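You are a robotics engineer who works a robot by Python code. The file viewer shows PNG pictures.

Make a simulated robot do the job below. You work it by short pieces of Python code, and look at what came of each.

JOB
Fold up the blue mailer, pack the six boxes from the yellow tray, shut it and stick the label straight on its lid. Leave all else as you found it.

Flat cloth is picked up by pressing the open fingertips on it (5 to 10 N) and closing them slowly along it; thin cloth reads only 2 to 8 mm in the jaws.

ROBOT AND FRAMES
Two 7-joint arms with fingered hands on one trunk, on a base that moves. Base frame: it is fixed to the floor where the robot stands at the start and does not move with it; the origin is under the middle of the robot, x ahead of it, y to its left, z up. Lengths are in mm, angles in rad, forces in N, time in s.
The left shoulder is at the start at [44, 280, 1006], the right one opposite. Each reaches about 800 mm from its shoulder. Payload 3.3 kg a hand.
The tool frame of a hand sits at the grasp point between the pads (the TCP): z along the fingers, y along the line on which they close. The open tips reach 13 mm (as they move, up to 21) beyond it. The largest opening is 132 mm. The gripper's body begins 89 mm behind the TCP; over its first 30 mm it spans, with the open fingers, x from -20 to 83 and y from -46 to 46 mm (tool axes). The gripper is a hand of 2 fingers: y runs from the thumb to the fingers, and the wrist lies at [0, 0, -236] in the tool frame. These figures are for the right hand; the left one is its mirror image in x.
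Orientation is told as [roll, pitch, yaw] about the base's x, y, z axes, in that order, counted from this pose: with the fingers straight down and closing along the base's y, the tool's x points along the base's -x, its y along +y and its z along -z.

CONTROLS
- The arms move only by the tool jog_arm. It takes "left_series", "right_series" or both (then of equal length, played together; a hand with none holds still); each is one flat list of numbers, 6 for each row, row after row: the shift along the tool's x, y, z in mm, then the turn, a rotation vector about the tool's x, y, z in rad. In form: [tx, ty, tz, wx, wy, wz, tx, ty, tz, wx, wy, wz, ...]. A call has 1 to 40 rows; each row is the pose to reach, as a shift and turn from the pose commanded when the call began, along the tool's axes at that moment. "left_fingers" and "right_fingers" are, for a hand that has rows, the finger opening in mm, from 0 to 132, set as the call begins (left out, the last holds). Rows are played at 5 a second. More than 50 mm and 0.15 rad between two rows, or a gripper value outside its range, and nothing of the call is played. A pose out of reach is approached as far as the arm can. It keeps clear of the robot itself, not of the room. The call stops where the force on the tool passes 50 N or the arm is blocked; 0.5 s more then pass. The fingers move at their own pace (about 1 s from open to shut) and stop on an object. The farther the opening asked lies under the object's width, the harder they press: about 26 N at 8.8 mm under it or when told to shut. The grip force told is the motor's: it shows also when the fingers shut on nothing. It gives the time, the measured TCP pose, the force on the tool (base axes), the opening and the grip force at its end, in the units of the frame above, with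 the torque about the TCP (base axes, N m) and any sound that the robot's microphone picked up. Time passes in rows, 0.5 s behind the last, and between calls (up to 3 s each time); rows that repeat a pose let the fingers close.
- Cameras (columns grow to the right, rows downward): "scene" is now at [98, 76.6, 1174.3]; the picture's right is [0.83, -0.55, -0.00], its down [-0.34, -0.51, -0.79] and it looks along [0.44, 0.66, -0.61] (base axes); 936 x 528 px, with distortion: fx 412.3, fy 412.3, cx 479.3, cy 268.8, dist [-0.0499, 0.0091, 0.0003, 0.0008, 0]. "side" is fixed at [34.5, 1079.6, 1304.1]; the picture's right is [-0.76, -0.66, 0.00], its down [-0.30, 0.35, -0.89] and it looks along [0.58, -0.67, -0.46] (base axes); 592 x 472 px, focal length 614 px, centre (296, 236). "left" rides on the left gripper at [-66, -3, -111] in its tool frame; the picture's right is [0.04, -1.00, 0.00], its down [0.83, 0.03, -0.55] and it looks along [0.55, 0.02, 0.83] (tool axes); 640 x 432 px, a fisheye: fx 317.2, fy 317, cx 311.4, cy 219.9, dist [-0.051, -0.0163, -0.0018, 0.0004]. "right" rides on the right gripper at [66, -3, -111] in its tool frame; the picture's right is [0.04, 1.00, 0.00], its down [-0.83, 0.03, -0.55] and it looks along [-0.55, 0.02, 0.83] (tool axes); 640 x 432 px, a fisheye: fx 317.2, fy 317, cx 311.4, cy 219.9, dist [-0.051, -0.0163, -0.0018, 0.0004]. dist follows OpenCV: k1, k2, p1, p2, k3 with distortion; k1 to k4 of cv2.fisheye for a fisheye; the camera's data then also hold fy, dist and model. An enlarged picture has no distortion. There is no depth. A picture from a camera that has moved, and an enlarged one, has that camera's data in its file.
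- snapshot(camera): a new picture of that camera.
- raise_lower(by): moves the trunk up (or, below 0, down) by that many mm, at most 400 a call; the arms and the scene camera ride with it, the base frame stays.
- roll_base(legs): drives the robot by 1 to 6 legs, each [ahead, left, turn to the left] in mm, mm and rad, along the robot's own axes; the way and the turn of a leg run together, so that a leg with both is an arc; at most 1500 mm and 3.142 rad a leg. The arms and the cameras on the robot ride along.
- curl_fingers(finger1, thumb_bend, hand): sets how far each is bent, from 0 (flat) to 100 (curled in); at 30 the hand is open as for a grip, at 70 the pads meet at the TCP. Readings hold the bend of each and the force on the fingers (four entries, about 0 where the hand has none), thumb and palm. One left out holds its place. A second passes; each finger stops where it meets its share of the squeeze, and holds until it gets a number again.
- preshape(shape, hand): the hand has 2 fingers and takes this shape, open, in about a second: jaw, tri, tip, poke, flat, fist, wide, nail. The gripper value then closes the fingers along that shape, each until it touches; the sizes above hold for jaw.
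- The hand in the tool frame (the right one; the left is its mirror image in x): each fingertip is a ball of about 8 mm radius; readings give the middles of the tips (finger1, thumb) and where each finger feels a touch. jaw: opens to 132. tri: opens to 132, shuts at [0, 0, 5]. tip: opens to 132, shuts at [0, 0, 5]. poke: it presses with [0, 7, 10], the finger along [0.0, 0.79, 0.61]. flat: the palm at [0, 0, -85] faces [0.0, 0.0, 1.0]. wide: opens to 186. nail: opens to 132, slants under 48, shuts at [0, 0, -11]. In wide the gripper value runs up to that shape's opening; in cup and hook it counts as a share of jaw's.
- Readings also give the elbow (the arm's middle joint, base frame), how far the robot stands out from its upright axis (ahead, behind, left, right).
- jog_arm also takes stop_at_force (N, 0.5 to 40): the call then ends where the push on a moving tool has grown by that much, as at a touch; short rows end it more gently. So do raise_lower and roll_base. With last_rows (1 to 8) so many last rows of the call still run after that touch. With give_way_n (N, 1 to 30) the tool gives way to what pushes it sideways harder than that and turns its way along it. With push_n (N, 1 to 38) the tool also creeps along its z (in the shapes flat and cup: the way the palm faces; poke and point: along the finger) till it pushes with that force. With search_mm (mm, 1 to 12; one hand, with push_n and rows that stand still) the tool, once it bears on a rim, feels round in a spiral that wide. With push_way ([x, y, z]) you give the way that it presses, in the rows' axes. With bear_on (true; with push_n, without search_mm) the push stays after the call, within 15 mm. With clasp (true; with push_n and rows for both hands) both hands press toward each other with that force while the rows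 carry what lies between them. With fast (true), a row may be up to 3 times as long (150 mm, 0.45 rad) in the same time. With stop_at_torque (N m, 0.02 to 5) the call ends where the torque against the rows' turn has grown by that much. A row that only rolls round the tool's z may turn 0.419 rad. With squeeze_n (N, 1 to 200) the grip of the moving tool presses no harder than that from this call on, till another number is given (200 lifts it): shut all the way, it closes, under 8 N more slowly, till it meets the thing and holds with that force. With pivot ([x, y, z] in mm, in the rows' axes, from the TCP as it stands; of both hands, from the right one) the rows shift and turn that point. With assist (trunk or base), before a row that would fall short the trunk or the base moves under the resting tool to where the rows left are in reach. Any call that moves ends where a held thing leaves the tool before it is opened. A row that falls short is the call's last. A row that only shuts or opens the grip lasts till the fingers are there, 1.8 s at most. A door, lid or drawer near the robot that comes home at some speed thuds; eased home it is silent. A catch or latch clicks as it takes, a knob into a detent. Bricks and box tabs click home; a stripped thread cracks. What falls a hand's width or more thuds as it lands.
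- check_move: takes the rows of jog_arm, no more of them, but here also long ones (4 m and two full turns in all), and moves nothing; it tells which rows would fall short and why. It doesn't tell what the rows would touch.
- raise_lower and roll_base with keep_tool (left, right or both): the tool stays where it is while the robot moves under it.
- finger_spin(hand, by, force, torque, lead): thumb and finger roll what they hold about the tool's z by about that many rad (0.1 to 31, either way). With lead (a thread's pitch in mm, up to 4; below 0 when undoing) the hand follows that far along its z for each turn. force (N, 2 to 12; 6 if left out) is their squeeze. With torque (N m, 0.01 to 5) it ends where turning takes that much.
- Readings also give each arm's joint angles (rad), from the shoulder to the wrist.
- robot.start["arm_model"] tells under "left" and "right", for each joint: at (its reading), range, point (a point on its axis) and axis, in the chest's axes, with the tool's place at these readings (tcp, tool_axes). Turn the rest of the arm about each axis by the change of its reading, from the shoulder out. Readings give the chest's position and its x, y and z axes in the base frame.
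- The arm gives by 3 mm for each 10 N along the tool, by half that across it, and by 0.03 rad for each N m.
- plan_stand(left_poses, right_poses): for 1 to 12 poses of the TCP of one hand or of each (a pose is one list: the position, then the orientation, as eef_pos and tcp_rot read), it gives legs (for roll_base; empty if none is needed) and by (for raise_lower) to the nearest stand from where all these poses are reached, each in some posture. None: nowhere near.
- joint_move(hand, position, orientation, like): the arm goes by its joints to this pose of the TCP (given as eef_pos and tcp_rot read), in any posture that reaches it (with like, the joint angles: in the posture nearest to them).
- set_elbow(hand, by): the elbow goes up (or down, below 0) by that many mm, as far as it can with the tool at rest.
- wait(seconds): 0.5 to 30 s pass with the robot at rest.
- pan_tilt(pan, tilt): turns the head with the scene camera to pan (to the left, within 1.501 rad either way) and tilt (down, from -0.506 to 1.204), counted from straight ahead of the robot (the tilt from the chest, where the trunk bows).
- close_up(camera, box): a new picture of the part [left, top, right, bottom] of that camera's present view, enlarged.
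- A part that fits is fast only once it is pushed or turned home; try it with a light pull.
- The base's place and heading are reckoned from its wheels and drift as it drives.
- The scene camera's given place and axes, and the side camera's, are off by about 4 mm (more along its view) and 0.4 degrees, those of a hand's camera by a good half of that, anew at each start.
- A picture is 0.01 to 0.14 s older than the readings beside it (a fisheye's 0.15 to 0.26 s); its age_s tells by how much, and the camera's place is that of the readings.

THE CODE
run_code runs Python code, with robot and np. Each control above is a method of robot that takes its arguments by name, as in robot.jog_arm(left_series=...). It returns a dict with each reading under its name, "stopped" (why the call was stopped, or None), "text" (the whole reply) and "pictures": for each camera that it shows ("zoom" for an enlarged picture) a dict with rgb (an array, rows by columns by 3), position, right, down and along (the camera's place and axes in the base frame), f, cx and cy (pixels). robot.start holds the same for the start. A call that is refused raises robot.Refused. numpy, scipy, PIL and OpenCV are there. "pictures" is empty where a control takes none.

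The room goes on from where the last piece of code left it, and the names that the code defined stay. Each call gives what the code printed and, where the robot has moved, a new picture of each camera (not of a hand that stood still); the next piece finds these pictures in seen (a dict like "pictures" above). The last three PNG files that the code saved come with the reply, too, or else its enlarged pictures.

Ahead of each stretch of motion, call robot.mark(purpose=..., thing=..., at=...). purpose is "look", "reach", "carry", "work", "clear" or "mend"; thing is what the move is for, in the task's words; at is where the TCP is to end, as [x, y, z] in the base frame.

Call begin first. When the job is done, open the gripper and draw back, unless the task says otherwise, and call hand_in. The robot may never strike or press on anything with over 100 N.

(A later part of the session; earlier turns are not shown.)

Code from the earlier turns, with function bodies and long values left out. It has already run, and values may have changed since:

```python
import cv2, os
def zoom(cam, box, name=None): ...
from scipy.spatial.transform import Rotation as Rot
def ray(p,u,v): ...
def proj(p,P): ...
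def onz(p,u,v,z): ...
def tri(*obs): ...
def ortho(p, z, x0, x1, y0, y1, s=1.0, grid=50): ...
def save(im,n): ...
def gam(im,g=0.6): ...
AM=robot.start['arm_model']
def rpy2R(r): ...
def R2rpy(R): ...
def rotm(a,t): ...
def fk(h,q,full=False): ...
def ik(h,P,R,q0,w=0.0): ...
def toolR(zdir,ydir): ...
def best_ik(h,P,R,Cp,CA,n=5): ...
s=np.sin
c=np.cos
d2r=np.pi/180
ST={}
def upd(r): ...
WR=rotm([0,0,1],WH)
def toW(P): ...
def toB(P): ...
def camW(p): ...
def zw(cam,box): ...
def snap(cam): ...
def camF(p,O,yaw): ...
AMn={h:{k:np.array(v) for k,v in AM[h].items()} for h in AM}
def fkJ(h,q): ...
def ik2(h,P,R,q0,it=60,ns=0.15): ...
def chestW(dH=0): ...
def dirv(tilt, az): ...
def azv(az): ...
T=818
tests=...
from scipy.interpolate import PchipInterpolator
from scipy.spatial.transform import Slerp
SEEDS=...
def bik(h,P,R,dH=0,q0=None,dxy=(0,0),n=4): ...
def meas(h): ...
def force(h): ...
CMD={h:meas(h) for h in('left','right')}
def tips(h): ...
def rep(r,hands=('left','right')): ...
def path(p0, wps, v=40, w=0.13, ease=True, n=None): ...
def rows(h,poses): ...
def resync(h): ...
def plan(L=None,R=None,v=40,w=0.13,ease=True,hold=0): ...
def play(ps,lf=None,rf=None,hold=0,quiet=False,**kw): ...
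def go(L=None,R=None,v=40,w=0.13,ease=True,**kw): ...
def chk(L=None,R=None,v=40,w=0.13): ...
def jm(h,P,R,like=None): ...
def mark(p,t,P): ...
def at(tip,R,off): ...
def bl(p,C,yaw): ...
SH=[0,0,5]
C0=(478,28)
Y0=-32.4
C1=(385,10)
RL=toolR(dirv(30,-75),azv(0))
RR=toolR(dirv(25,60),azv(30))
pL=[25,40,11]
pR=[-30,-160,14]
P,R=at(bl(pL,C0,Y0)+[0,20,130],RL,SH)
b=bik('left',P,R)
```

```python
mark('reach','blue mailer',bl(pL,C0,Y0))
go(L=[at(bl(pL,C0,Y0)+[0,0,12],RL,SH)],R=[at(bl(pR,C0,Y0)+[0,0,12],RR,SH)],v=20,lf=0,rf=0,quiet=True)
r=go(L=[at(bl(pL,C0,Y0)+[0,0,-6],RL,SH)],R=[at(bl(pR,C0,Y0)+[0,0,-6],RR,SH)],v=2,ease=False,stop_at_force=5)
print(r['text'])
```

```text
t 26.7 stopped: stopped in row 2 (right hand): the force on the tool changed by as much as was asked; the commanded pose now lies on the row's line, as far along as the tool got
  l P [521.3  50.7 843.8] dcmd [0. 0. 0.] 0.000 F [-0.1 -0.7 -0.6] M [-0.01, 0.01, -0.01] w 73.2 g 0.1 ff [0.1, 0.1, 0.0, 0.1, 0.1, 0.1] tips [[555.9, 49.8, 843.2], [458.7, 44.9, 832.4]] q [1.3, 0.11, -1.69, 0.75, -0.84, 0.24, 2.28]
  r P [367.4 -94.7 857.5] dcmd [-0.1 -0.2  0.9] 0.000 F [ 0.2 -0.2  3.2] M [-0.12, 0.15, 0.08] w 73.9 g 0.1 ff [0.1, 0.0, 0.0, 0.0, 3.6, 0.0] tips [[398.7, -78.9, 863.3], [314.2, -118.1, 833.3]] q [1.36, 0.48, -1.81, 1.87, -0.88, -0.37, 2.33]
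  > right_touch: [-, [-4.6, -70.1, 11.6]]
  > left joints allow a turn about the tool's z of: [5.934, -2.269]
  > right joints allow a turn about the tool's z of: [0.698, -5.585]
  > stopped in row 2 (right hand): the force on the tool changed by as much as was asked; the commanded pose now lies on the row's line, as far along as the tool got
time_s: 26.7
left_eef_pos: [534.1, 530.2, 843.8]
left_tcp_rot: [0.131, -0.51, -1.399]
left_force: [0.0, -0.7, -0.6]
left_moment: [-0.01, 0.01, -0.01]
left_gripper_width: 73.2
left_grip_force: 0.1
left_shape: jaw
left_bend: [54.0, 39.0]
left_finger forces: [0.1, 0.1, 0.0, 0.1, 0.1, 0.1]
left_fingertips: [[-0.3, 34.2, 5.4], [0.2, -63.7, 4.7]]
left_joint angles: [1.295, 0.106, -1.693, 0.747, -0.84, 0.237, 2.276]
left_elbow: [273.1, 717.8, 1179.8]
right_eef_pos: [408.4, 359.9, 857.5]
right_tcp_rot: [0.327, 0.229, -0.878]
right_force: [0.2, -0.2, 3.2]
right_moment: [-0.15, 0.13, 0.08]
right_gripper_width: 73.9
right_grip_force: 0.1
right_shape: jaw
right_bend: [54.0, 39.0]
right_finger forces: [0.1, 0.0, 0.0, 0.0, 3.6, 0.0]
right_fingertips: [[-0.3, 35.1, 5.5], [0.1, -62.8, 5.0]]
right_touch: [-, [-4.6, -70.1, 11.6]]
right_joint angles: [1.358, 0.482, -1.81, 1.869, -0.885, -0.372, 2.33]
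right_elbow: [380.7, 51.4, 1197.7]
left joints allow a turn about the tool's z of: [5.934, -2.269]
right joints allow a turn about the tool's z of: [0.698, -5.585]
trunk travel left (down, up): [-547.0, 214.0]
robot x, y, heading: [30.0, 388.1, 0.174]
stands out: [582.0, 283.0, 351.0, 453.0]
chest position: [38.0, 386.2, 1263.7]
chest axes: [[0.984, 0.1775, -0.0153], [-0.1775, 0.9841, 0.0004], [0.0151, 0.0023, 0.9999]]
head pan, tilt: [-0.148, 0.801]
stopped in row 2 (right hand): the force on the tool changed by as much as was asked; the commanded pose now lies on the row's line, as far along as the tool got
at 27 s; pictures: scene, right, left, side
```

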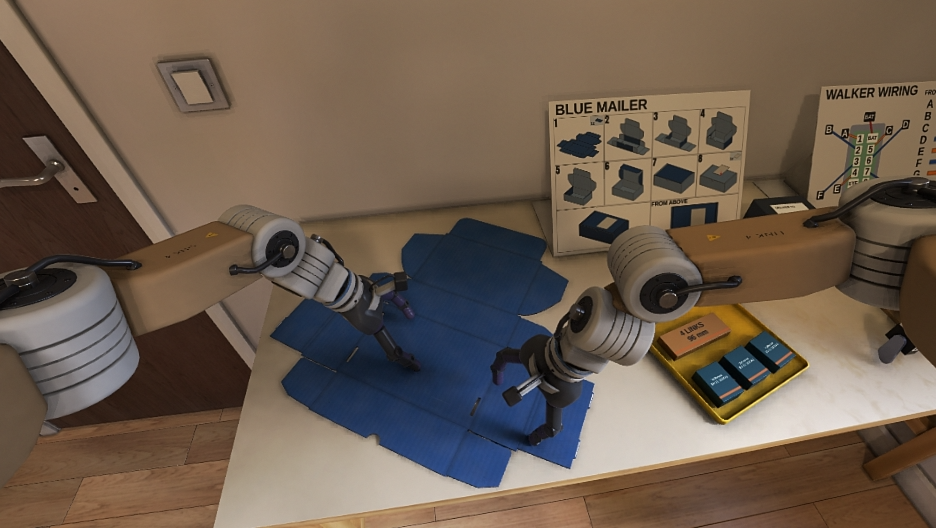

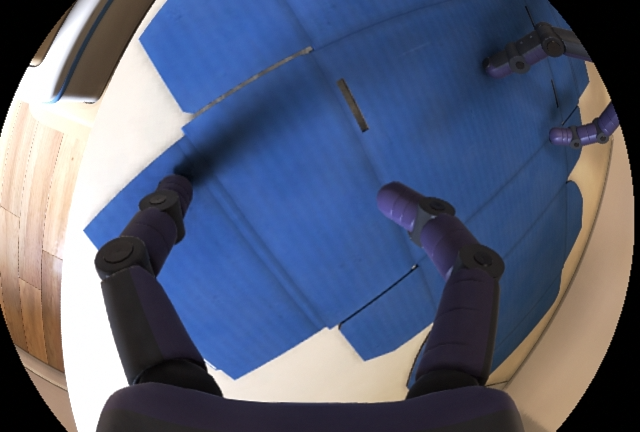

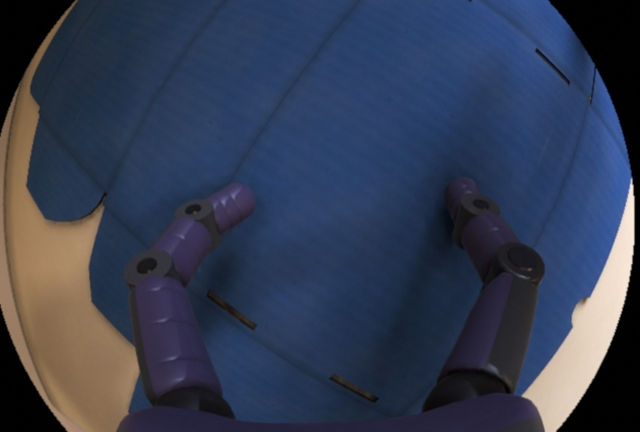

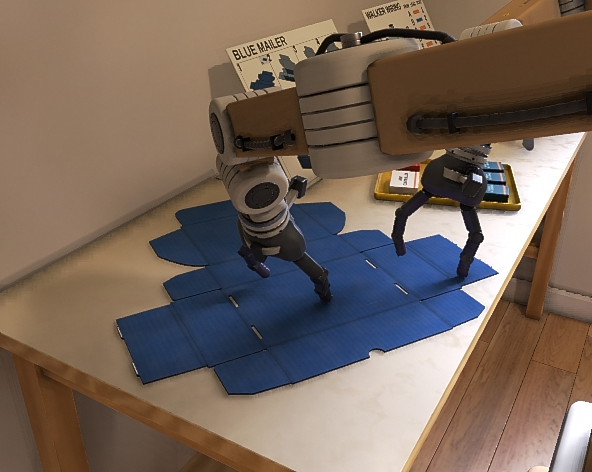

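```python
P,R=meas('right');print(P+R@np.array(ST['right_touch'][1]))
go(L=[at(bl(pL,C0,Y0)+[0,0,10],RL,SH)],R=[at(bl(pR,C0,Y0)+[0,0,12],RR,SH)],v=2.5,ease=False,lf=0,rf=0,hold=3)
print(ST['left_fingertips'],ST['right_fingertips'],ST['left_bend'])
a=zw('scene',[350,290,470,390]);save(gam(a['rgb']),'a.png')
b=zw('side',[220,200,380,330]);save(gam(b['rgb']),'b.png')
c_=zw('left',[200,130,440,370]);save(gam(c_['rgb']),'c.png')
```

```text
[ 311.4 -122.8  823.8]
t 31.4 stopped: None
  l P [519.3  49.3 844.4] dcmd [-0.6 -1.5  1.1] 0.003 F [-0.8 -0.6  0.3] M [0.03, 0.0, 0.02] w 0.0 g 26.0 ff [0.0, 0.1, 0.0, 0.1, 0.0, 0.1] tips [[523.0, 46.7, 840.1], [513.9, 47.0, 841.1]] q [1.29, 0.12, -1.68, 0.77, -0.84, 0.21, 2.29]
  r P [366.6 -91.9 849.4] dcmd [0.7 1.  0.9] 0.009 F [ 0.8  0.7 -0.1] M [-0.0, -0.02, -0.02] w 0.0 g 26.1 ff [0.0, 0.0, 0.0, 0.0, 0.0, 0.1] tips [[370.8, -89.3, 846.6], [361.5, -93.1, 843.9]] q [1.31, 0.51, -1.82, 1.89, -0.81, -0.45, 2.27]
  > left joints allow a turn about the tool's z of: [5.934, -2.269]
  > right joints allow a turn about the tool's z of: [0.873, -5.585]
[[-0.2, 3.0, 5.5], [-0.4, -5.9, 3.3]] [[-0.5, 3.5, 4.4], [0.2, -6.8, 3.4]] [72.0, 71.0]
at 31 s; pictures: scene, right, left, side, a.png, b.png, c.png
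```

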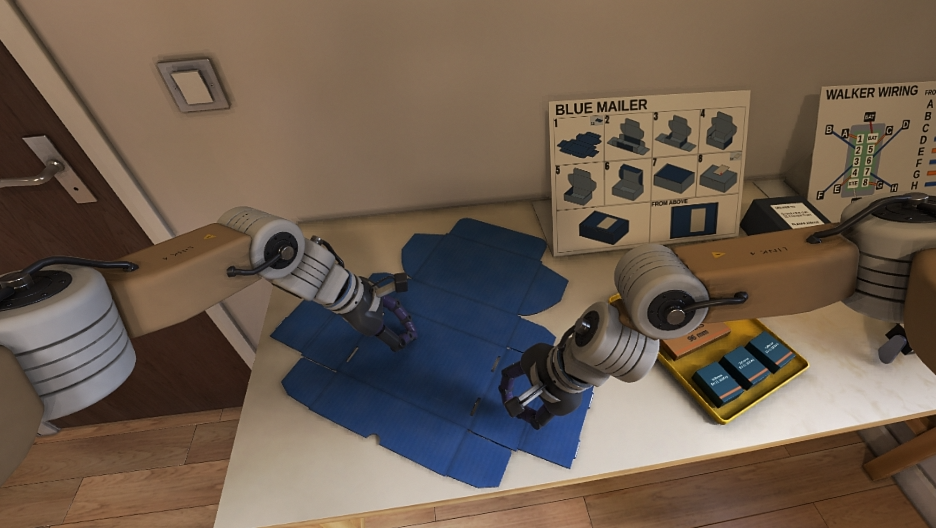

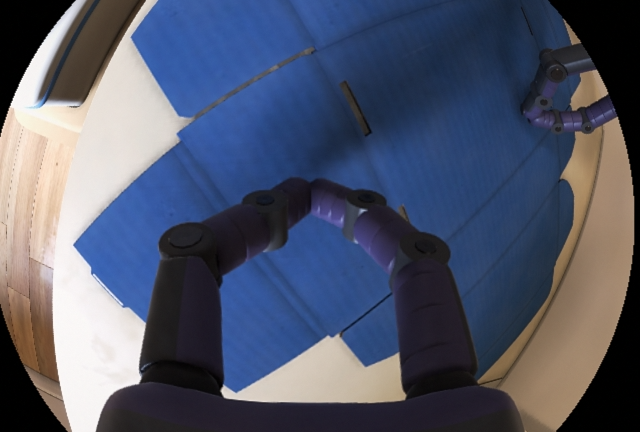

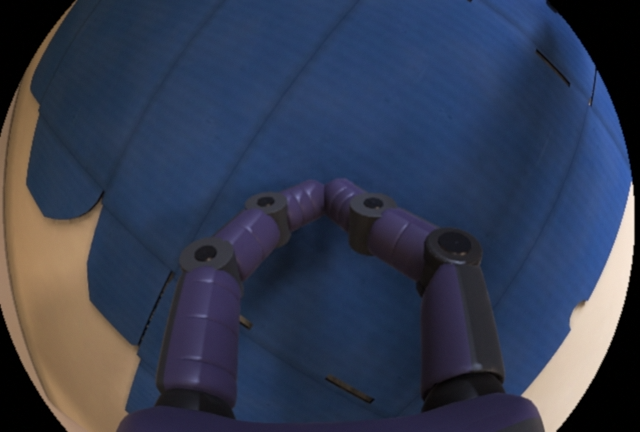

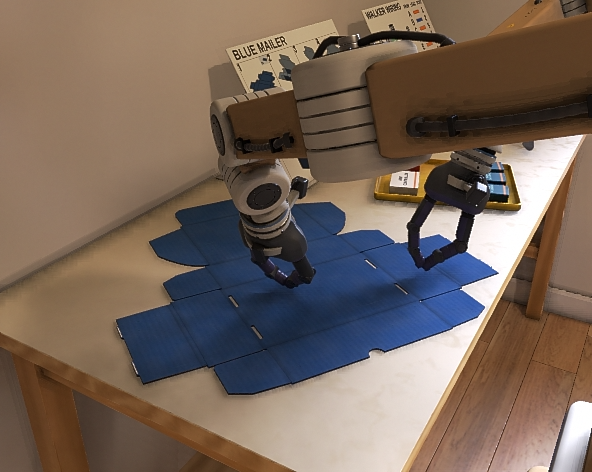

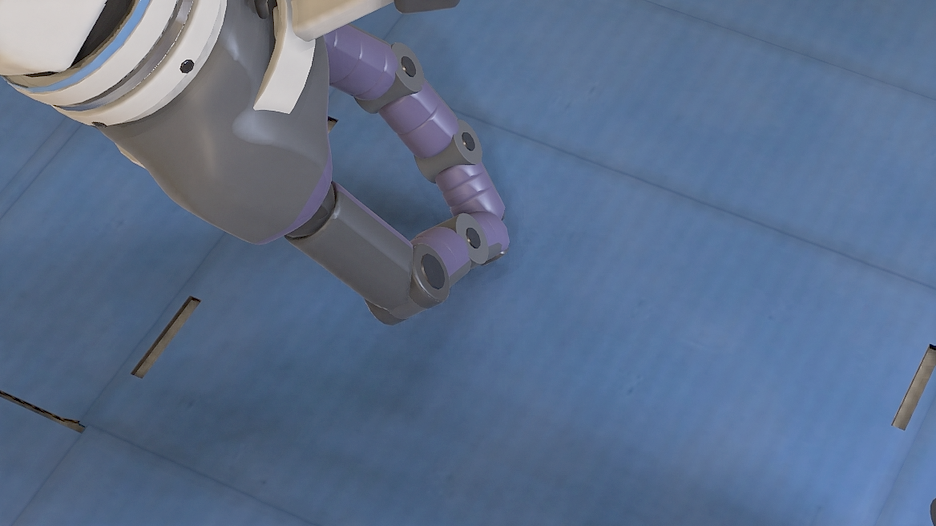

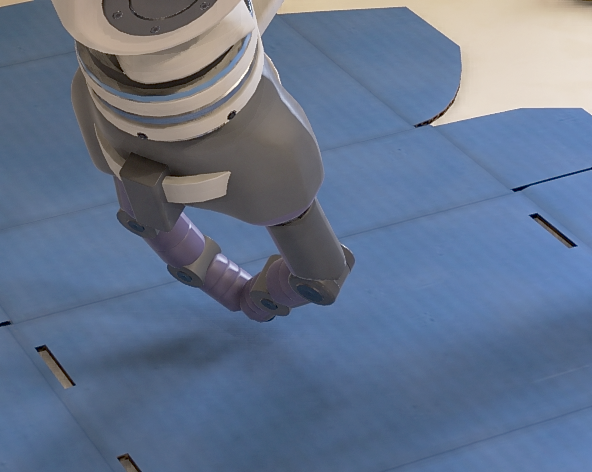

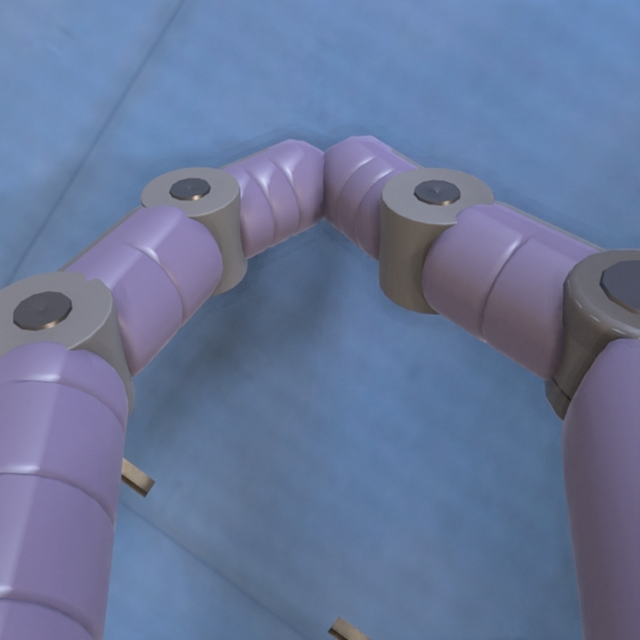

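```python
def tool_pts(p,h,uv,x):
    P,R=meas(h);out=[]
    for u,v in uv:
        o,d=ray(p,u,v);o=R.T@(o-P);d=R.T@d;out.append(o+d*(x-o[0])/d[0])
    return np.array(out)
print(tool_pts(camW(seen['left']),'left',[(205,253),(265,202),(372,203),(455,241)],-10))
T=821
def hand(h,tilt,yaz): return toolR(dirv(tilt,yaz+(-90 if h=='left' else 90)),azv(yaz))
pL=[-30,70,11];pR=[-10,-150,11]
def dragpose(h,t,dz):
    C=np.array(C0)+(np.array(C1)-C0)*np.array([min(1,t*1.15),t**1.5]);y=Y0*(1-t)
    return at(bl(pL if h=='left' else pR,C,y)+[0,0,dz],hand(h,15 if h=='left' else 12,(22 if h=='left' else 38)+y),SH)
for h in('left','right'):
    for t in(0,.5,1):
        b=bik(h,*dragpose(h,t,0),q0=ST[h+'_joint angles']);print(h,t,np.round(b[1],2).tolist(),round(b[2],1),round(b[3],2))
```

```text
[[-10.   27.6 -44.9]
 [-10.   13.5 -17.5]
 [-10.  -22.7 -20.4]
 [-10.  -44.5 -43.2]]
left 0 [1.43, -0.05, -2.17, 0.61, -0.9, 0.59, 2.27] 0.0 0.36
left 0.5 [1.3, 0.31, -1.66, 1.35, -1.1, -0.1, 2.66] 0.0 0.35
left 1 [0.98, 0.33, -1.24, 1.66, -1.42, -0.56, 3.0] 12.0 0.0
right 0 [1.38, 0.23, -1.79, 1.4, -1.09, -0.05, 2.63] 0.0 0.38
right 0.5 [1.45, 0.28, -1.92, 1.48, -1.02, 0.05, 2.39] 0.0 0.44
right 1 [1.5, 0.27, -2.0, 1.42, -1.01, 0.16, 2.08] 0.0 0.45
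at 31 s; pictures: none, as the robot has not moved
```

```python
def dragpose(h,t,dz):
    C=np.array(C0)+(np.array(C1)-C0)*np.array([min(1,t*1.15),t**1.5]);y=Y0*(1-t)
    return at(bl(pL if h=='left' else pR,C,y)+[0,0,dz],hand(h,tL if h=='left' else 12,(aL if h=='left' else 38)+y),SH)
for pL,tL,aL in [([-35,75,11],18,10),([-35,75,11],22,10),([-40,80,11],20,5),([-40,60,11],20,12)]:
    print(pL,tL,aL)
    for t in(0,.5,1):
        b=bik('left',*dragpose('left',t,0),q0=ST['left_joint angles']);print('  ',t,np.round(b[1],2).tolist(),round(b[2],1),round(b[3],2))
```

```text
[-35, 75, 11] 18 10
   0 [1.43, -0.09, -2.41, 0.51, -0.72, 0.87, 2.2] 0.0 0.15
   0.5 [1.36, 0.33, -1.78, 1.33, -1.0, 0.06, 2.45] 0.0 0.46
   1 [1.13, 0.43, -1.5, 1.71, -1.17, -0.35, 2.87] 0.0 0.13
[-35, 75, 11] 22 10
   0 [1.41, -0.07, -2.45, 0.47, -0.61, 0.96, 2.24] 0.0 0.11
   0.5 [1.33, 0.38, -1.75, 1.33, -0.96, 0.1, 2.4] 0.0 0.5
   1 [1.08, 0.49, -1.46, 1.74, -1.1, -0.35, 2.79] 0.0 0.21
[-40, 80, 11] 20 5
   0 [1.41, -0.09, -2.52, 0.46, -0.59, 1.0, 2.2] 0.0 0.04
   0.5 [1.37, 0.36, -1.81, 1.32, -0.97, 0.14, 2.34] 0.0 0.5
   1 [1.16, 0.48, -1.56, 1.73, -1.09, -0.29, 2.77] 0.0 0.24
[-40, 60, 11] 20 12
   0 [1.43, -0.03, -2.23, 0.61, -0.83, 0.73, 2.13] 0.0 0.34
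   0.5 [1.32, 0.35, -1.72, 1.38, -1.0, 0.01, 2.49] 0.0 0.47
   1 [1.06, 0.42, -1.43, 1.73, -1.18, -0.42, 2.89] 0.0 0.12
at 31 s; pictures: none, as the robot has not moved
```

```python
pL,tL,aL=[-45,65,11],20,9
mark('reach','blue mailer',dragpose('left',0,0)[0])
go(L=[dragpose('left',0,22),dragpose('left',0,7)],R=[dragpose('right',0,24),dragpose('right',0,7)],v=10,w=0.08,lf=132,rf=132,hold=1)
r=go(L=[dragpose('left',0,-4)],R=[dragpose('right',0,-4)],v=1.5,ease=False,stop_at_force=6)
```

```text
t 34.7 stopped: None
  l P [473.1 108.8 844.3] dcmd [-2.4  0.3  0.6] 0.005 F [-0.1 -0.1  0.3] M [0.0, 0.0, 0.02] w 132.0 g 0.1 ff [0.0, 0.1, 0.0, 0.0, 0.0, 0.0] tips [[540.7, 77.8, 838.3], [404.2, 136.1, 839.5]] q [1.41, -0.04, -2.1, 0.52, -1.03, 0.68, 1.91]
  r P [388.9 -94.  845.2] dcmd [-0.4  0.3  1.3] 0.014 F [-0.9 -0.4  1. ] M [-0.02, 0.0, 0.03] w 130.7 g 0.1 ff [0.2, 0.0, 0.0, 0.0, 0.0, 0.0] tips [[462.0, -86.6, 841.8], [315.2, -100.2, 839.5]] q [1.36, 0.27, -1.74, 1.45, -1.12, -0.09, 2.62]
  > left joints allow a turn about the tool's z of: [5.411, -1.222]
  > right joints allow a turn about the tool's z of: [0.524, -5.934]
t 36.5 stopped: None
  l P [474.  109.1 835.8] dcmd [-1.5  0.5  3.1] 0.005 F [-0.6  0.7  4.5] M [-0.04, -0.11, 0.0] w 132.0 g 0.2 ff [3.2, 0.0, 0.1, 0.1, 1.4, 0.0] tips [[541.5, 78.1, 830.2], [405.2, 137.3, 831.4]] q [1.39, -0.07, -2.14, 0.47, -0.98, 0.72, 1.92]
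  r P [390.1 -93.5 834.2] dcmd [0.8 0.8 1.3] 0.011 F [ 1.5 -0.4  4.1] M [-0.06, 0.32, 0.03] w 130.6 g 0.0 ff [0.2, 0.0, 0.0, 0.0, 3.8, 0.0] tips [[463.1, -86.0, 830.5], [314.9, -100.3, 830.2]] q [1.36, 0.26, -1.78, 1.42, -1.08, -0.07, 2.62]
  > left_touch: [[4.2, 79.0, 11.5], [3.7, -78.8, 10.7]]
  > right_touch: [-, [-4.2, -79.9, 10.3]]
  > left joints allow a turn about the tool's z of: [5.411, -1.047]
  > right joints allow a turn about the tool's z of: [0.524, -5.934]
at 37 s; pictures: scene, right, left, side
```

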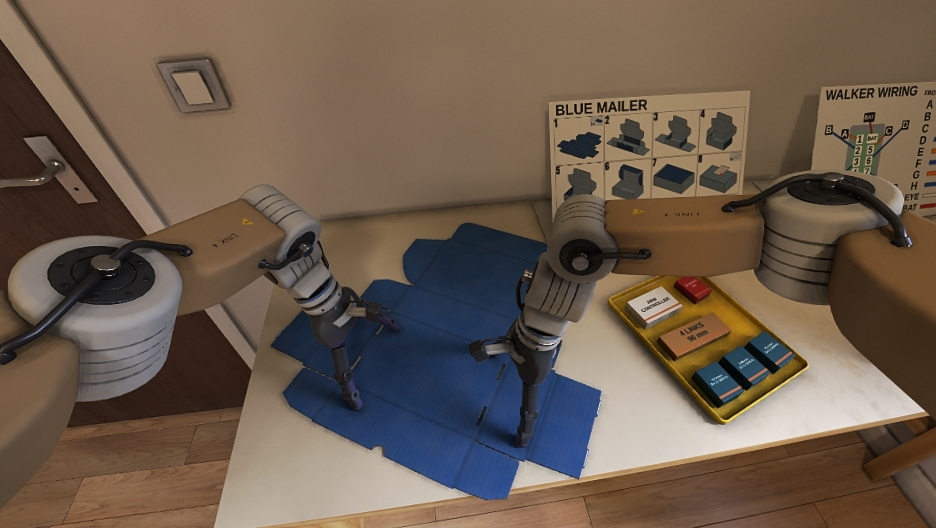

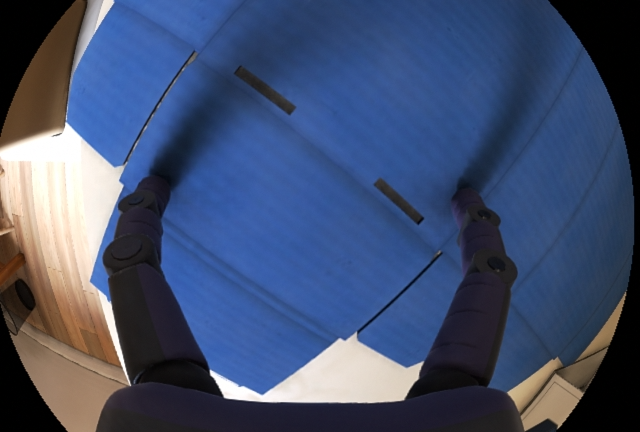

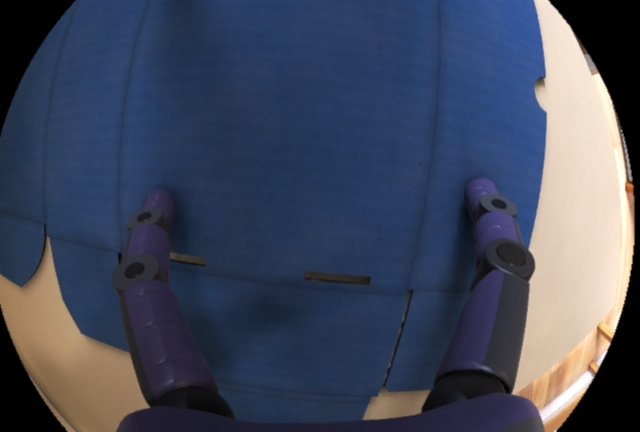

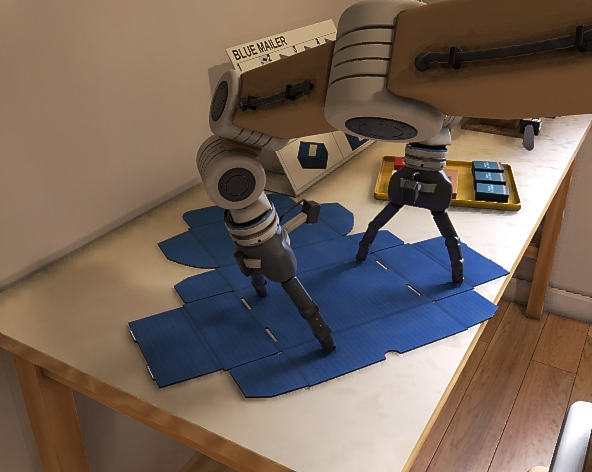

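```python
def mirror(pts): return [(x,-y) for x,y in pts]
PAN={ # name:(parent,hinge point,hinge axis (fold up = positive),outline)
'base':(None,None,None,[(-77,-120.3),(77,-120.3),(77,120.3),(-77,120.3)]),
'front':('base',(-77,0),(0,1),[(-77,-117.5),(-149.5,-117.5),(-149.5,117.5),(-77,117.5)]),
'back':('base',(77,0),(0,-1),[(77,-117.5),(149.5,-117.5),(149.5,117.5),(77,117.5)]),
'lid':('back',(149.5,0),(0,-1),[(149.5,-110),(300,-110),(300,110),(149.5,110)]),
'tuck':('lid',(300,0),(0,-1),[(300,-105),(350,-105),(362,-100),(367,-88),(367,88),(362,100),(350,105),(300,105)])}
for n_,sg in(('L',1),('R',-1)):
    m=(lambda p:p) if sg>0 else mirror
    PAN['fear'+n_]=('front',(0,117.5*sg),(sg,0),m([(-79.5,117.5),(-79.5,186),(-83,189.5),(-132,189.5),(-144,165),(-147,117.5)]))
    PAN['bear'+n_]=('back',(0,117.5*sg),(sg,0),m([(79.5,117.5),(79.5,186),(83,189.5),(132,189.5),(144,165),(147,117.5)]))
    PAN['out'+n_]=('base',(0,120.3*sg),(sg,0),m([(-78,120.3),(-78,194),(78,194),(78,120.3)]))
    PAN['br'+n_]=('out'+n_,(0,194*sg),(sg,0),m([(-74,194),(-74,200.5),(74,200.5),(74,194)]))
    PAN['in'+n_]=('br'+n_,(0,200.5*sg),(sg,0),m([(-73.5,200.5),(-70.5,271.5),(-54,271.5),(-53,274.5),(-28,274.5),(-27,271.5),(27,271.5),(28,274.5),(53,274.5),(54,271.5),(70.5,271.5),(73.5,200.5)]))
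    PAN['dust'+n_]=('lid',(0,110*sg),(sg,0),m([(152,110),(155,122),(167,139),(187,157),(214,173.5),(271,173.5),(293,110)]))
def ptf(n,ang):
    par,hp,ax,_=PAN[n]
    if par is None: return np.eye(3),np.zeros(3)
    R,t=ptf(par,ang);Ri=rotm([*ax,0],ang.get(n,0)*d2r);p=np.array([*hp,1.5])
    return R@Ri,R@(p-Ri@p)+t
def ppt(n,xy,ang,C,yaw,z=1.5):
    R,t=ptf(n,ang);return bl(R@np.array([*xy,z])+t,C,yaw)
def overlay(p,ang,C,yaw,g=0.6,names=None,z=3):
    im=np.ascontiguousarray(gam(p['rgb'],g))
    for n in (names or PAN):
        o=PAN[n][3];pts=[ppt(n,x,ang,C,yaw,z) for x in o]
        for i in range(len(pts)):
            uv=proj(p,np.linspace(pts[i-1],pts[i],8))
            if np.isfinite(uv).all() and np.abs(uv).max()<5000: cv2.polylines(im,[np.round(uv*8).astype(np.int32)],False,(255,255,0),1,cv2.LINE_AA,3)
    return im
Zb=zw('scene',[260,205,620,510]);Zs=zw('side',[100,150,510,420])
save(gam(ortho(Zb,824,200,850,-290,380,1.6)),'a.png')
save(gam(ortho(Zs,824,200,850,-290,380,1.6)),'b.png')
```

```text
at 37 s; pictures: a.png, b.png
```

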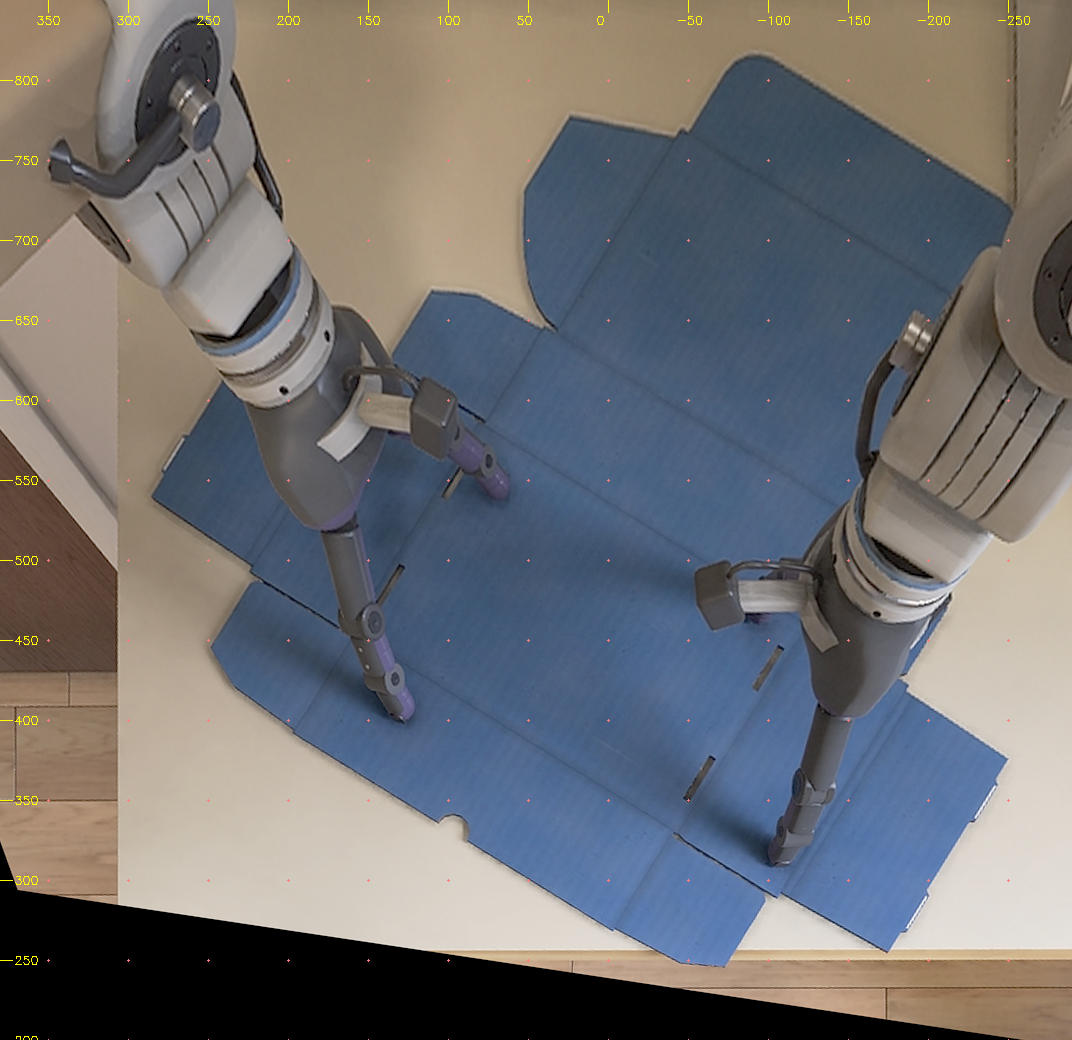

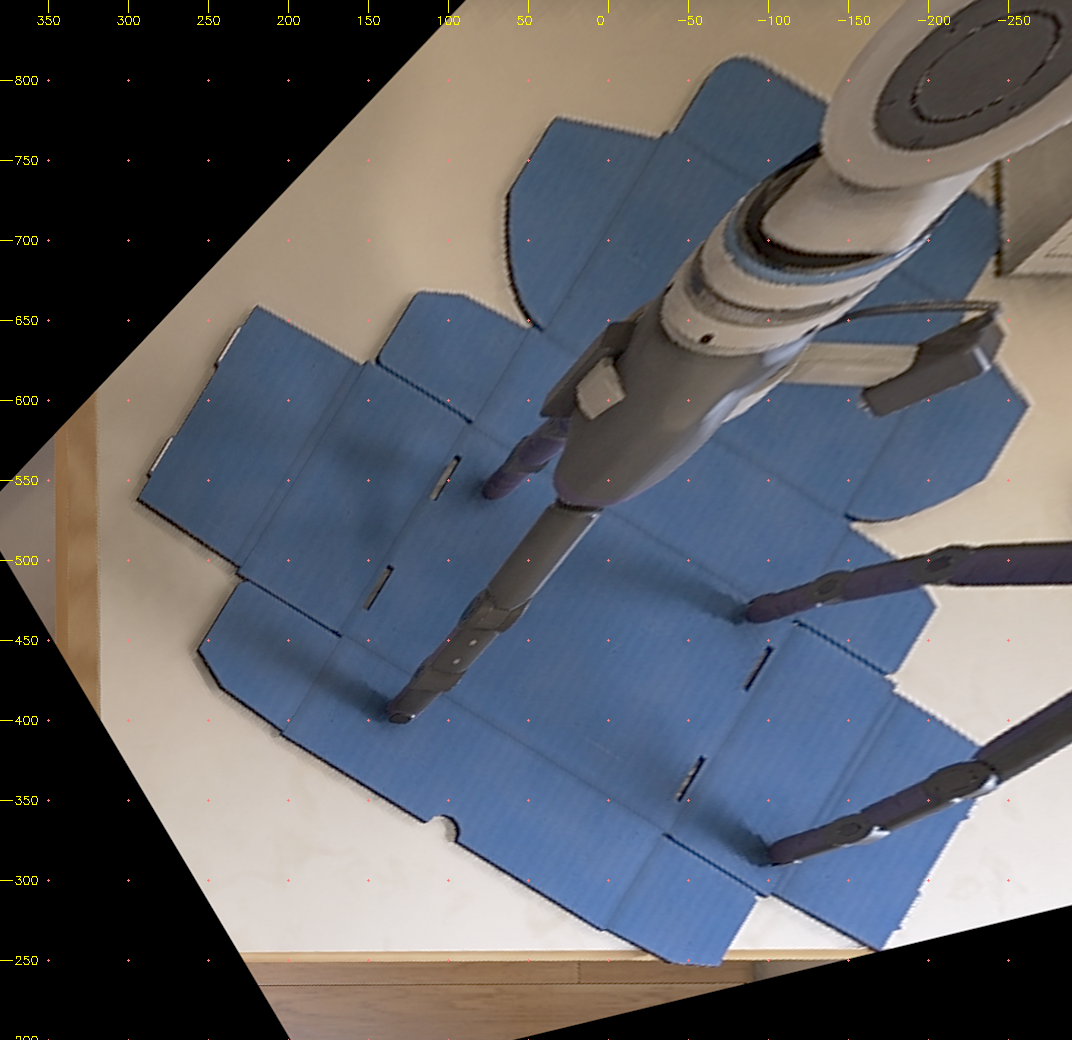

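```python
C0=np.array([457,25.]);Y0=-31.6;C1=np.array([385,10.])
def carry(h,t,dz):
    P,R=base0[h];C=C0+(C1-C0)*np.array([t,t**1.5]);Rz=rotm([0,0,1],-Y0*t*d2r)
    return (np.r_[C,0]+Rz@(P-np.r_[C0,0])+[0,0,dz],Rz@R)
base0=dict(CMD)
mark('work','blue mailer',carry('left',1,0)[0])
ts=[0.0,0.015,0.05,0.1,0.17,0.25,0.33,0.41,0.5,0.59,0.67,0.75,0.83,0.9,0.95,0.985,1]
ps={h:[carry(h,t,-1.2 if h=='left' else -2) for t in ts] for h in base0}
print(robot.check_move(**{h+'_series':rows(h,p) for h,p in ps.items()})['text'])
r=play(ps)
Zs=zw('side',[100,150,560,440]);save(gam(ortho(Zs,824,200,850,-290,380,1.6)),'a.png')
```

```text
every row is in reach
left fingertips at the last pose, as now bent (base frame): [[434.0, 562.0, 827.0], [293.0, 514.0, 827.0]]
right fingertips at the last pose, as now bent (base frame): [[485.0, 388.0, 827.0], [385.0, 278.0, 826.0]]
t 40.4 stopped: None
  l P [354.1  90.8 833.4] dcmd [-2.9 -0.   1.9] 0.014 F [ 1.5 -0.9  3. ] M [0.02, -0.31, -0.07] w 131.3 g 0.0 ff [3.9, 0.0, 0.1, 0.0, 0.0, 0.1] tips [[428.4, 100.2, 828.6], [281.3, 78.1, 827.2]] q [1.13, 0.46, -1.53, 1.71, -1.09, -0.33, 2.8]
  r P [ 388.5 -124.3  835.2] dcmd [-1.3  2.9  4.3] 0.012 F [-0.4  2.6  8.4] M [-0.21, 0.33, -0.25] w 131.4 g 0.1 ff [2.0, 0.0, 0.0, 0.1, 7.2, 0.0] tips [[446.8, -79.8, 830.2], [328.9, -167.5, 830.2]] q [1.44, 0.23, -1.9, 1.3, -1.09, 0.15, 2.02]
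  > left_touch: [[4.4, 81.0, 11.3], -]
  > right_touch: [[-2.9, 76.8, 12.3], [-3.6, -79.4, 12.2]]
  > left joints allow a turn about the tool's z of: [6.109, -0.349]
  > right joints allow a turn about the tool's z of: [1.222, -5.411]
at 40 s; pictures: scene, right, left, side, a.png
```

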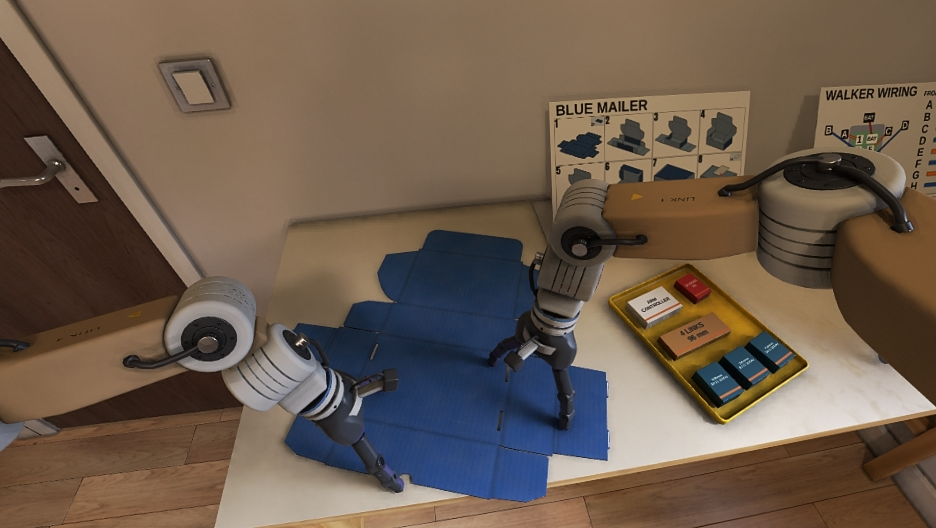

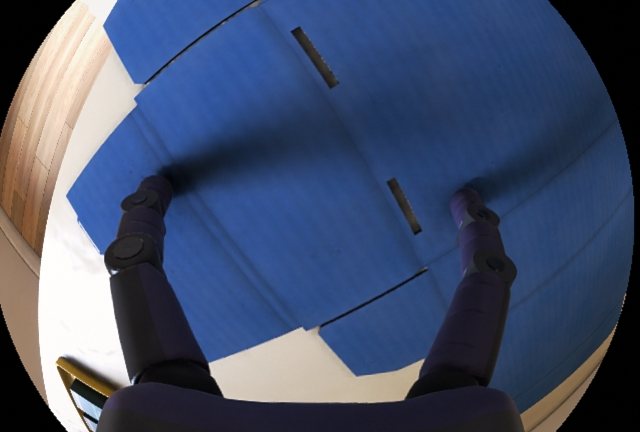

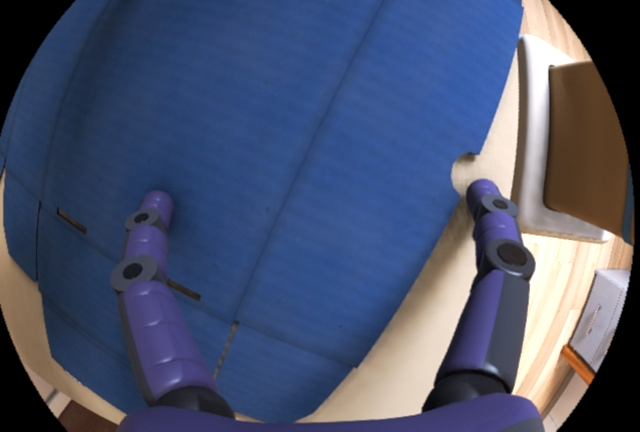

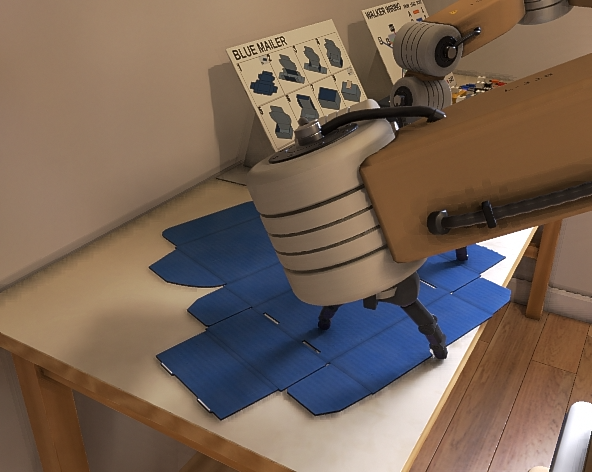

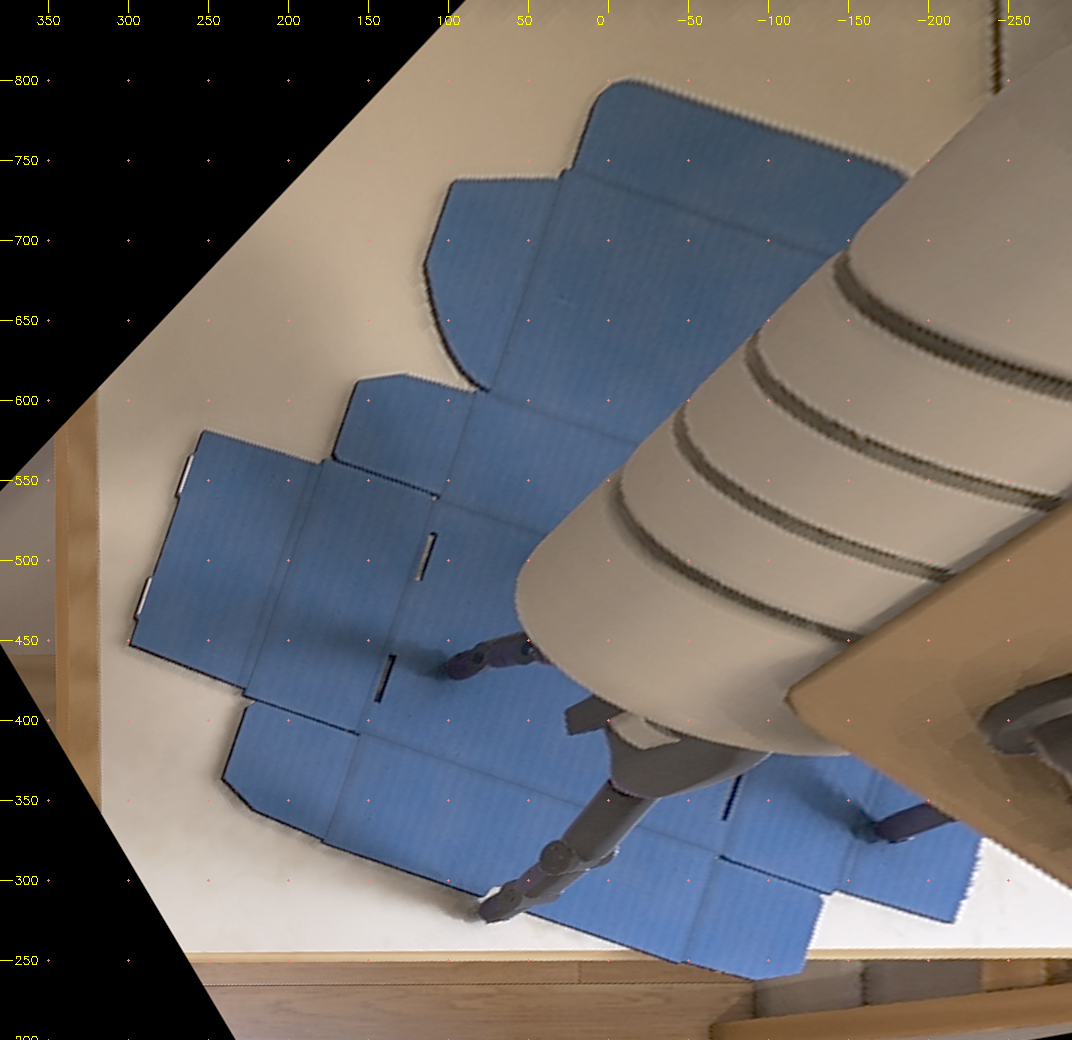

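```python
C0=np.array([427,18.5]);Y0=-18.8
mark('mend','blue mailer',bl([0,90,0],C0,Y0))
r=upd(robot.preshape(shape='wide',hand='left'));rep(r,('left',));print(ST['left_fingertips'],ST['left_bend'])
resync('left')
off=np.mean(ST['left_fingertips'],0)
RL=hand('left',14,Y0+3)
pc=bl([-5,88,11],C0,Y0)
go(L=[at(pc+[0,0,8],RL,off)],v=25,quiet=True)
r=go(L=[at(pc+[0,0,-8],RL,off)],v=2,ease=False,stop_at_force=9)
```

```text
t 41.3 stopped: None
  l P [353.6  91.4 831.5] dcmd [-3.4  0.6  0. ] 0.006 F [-0.8 -0.1 -0.5] M [-0.02, 0.03, -0.03] w 185.8 g 0.1 ff [0.1, 0.0, 0.1, 0.0, 0.1, 0.0] tips [[454.9, 111.3, 842.6], [251.7, 81.8, 845.2]] q [1.13, 0.46, -1.53, 1.7, -1.1, -0.32, 2.8]
  > right_touch: [[-2.7, 75.9, 12.4], [-4.4, -80.4, 10.6]]
[[0.4, 103.1, -12.2], [0.7, -102.2, -14.6]] [2.0, 0.0]
t 46.2 stopped: stopped in row 8 (left hand): the force on the tool changed by as much as was asked; the commanded pose now lies on the row's line, as far along as the tool got
  l P [452.8  99.2 816.3] dcmd [-0.2  0.3  0.9] 0.000 F [-1.2  1.3  2.8] M [0.03, -0.02, 0.0] w 184.2 g 0.0 ff [1.5, 0.0, 0.1, 0.1, 1.2, 0.0] tips [[551.8, 74.2, 830.2], [356.5, 131.0, 829.9]] q [1.31, 0.07, -1.73, 0.79, -1.14, 0.14, 2.03]
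  r P [ 388.8 -123.6  837.1] dcmd [-1.1  3.5  6.2] 0.007 F [-0.3  0.5  2. ] M [-0.02, 0.03, 0.01] w 131.4 g 0.0 ff [0.5, 0.0, 0.1, 0.0, 1.4, 0.0] tips [[447.1, -77.1, 831.6], [329.6, -166.7, 832.4]] q [1.44, 0.23, -1.9, 1.3, -1.09, 0.15, 2.02]
  > left_touch: [[2.5, 101.8, -6.2], [2.3, -101.3, -8.3]]
  > right_touch: [[-1.9, 73.7, 11.3], [-3.1, -74.8, 10.7]]
  > left joints allow a turn about the tool's z of: [5.585, -1.571]
  > stopped in row 8 (left hand): the force on the tool changed by as much as was asked; the commanded pose now lies on the row's line, as far along as the tool got
at 46 s; pictures: scene, left, side
```

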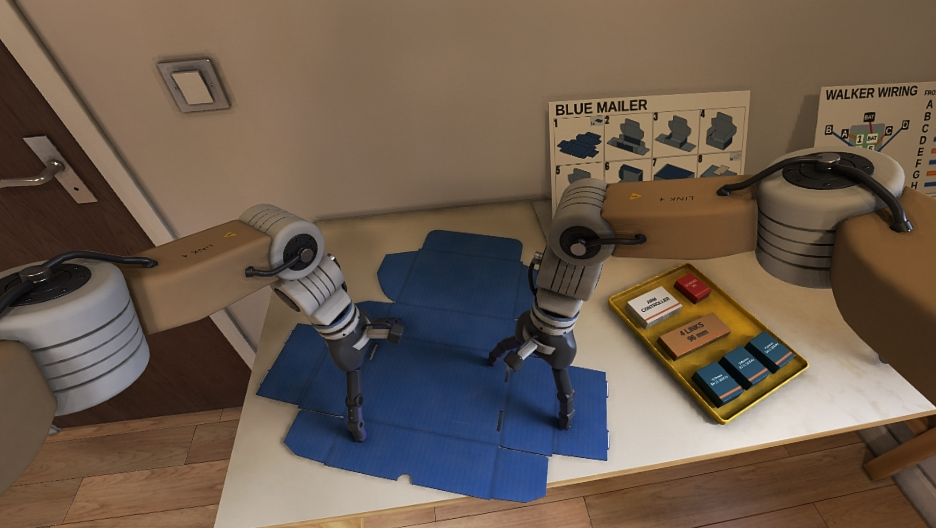

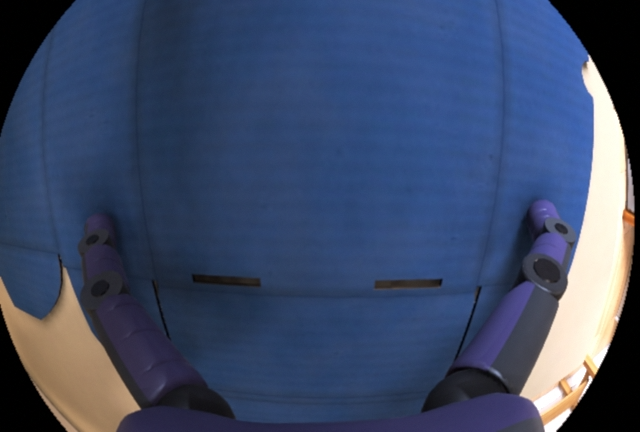

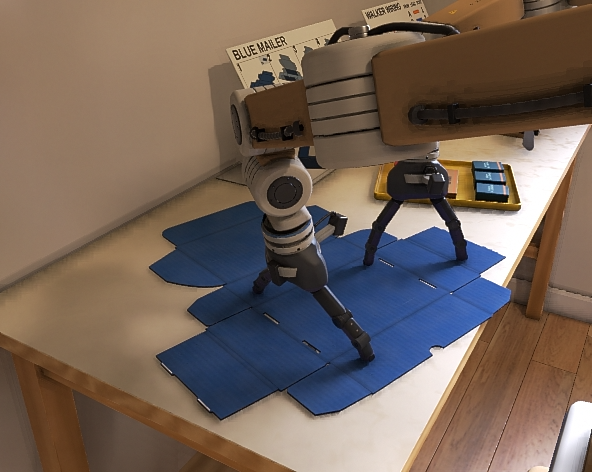

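```python
def blend(h,k=0.7):
    if np.linalg.norm(force(h))<1.8 and not any(x>0.5 for x in ST[h+'_finger forces']):
        P,R=meas(h);P0,R0_=CMD[h]
        CMD[h]=(P0+k*(P-P0),Rot.from_rotvec(0.5*Rot.from_matrix(R@R0_.T).as_rotvec()).as_matrix()@R0_)
_play=play
def play(ps,**kw):
    r=_play(ps,**kw)
    for h in CMD:
        if h not in ps: resync(h)
        else: blend(h)
    return r
resync('right')
RF=toolR(dirv(22,55),azv(25))
mark('reach','front wall of the mailer',[215,-45,900])
P=CMD['right'][0]
go(R=[(P+[-5,0,30],CMD['right'][1]),(np.array([270,-110,910.]),RF)],v=30,quiet=True)
base0=dict(CMD);C1=np.array([385,10.])
def carry(h,t,dz):
    P,R=base0[h];C=C0+(C1-C0)*t;Rz=rotm([0,0,1],-Y0*t*d2r)
    return (np.r_[C,0]+Rz@(P-np.r_[C0,0])+[0,0,dz],Rz@R)
mark('mend','blue mailer',carry('left',1,0)[0])
ts=[0,0.02,0.08,0.17,0.28,0.39,0.5,0.61,0.72,0.83,0.92,0.98,1]
r=play({'left':[carry('left',t,-1.5) for t in ts]},push_n=8)
Zs=zw('side',[100,150,560,440]);save(gam(ortho(Zs,824,200,850,-290,380,1.6)),'a.png')
```

```text
t 51.4 stopped: None
  l P [381.8  93.6 815.6] dcmd [0.6 0.3 2.1] 0.000 F [3.8 0.4 7.3] M [0.03, -0.06, -0.15] w 185.6 g 0.0 ff [4.0, 0.0, 0.0, 0.0, 3.5, 0.0] tips [[483.6, 100.5, 827.8], [280.4, 93.2, 829.5]] q [1.16, 0.31, -1.53, 1.43, -1.19, -0.28, 2.62]
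  r P [ 271.3 -112.   907.7] dcmd [ 0.6 -0.4 -0.7] 0.001 F [ 0.3  0.  -0.4] M [0.04, -0.03, 0.0] w 131.2 g 0.1 ff [0.0, 0.1, 0.1, 0.0, 0.1, 0.1] tips [[338.0, -83.9, 926.4], [206.0, -136.5, 878.7]] q [1.45, 0.46, -1.81, 2.4, -1.19, -0.61, 2.98]
  > left_touch: [[0.7, 102.5, -7.2], [2.3, -101.4, -9.1]]
  > left joints allow a turn about the tool's z of: [6.109, -0.524]
at 51 s; pictures: scene, right, left, side, a.png
```

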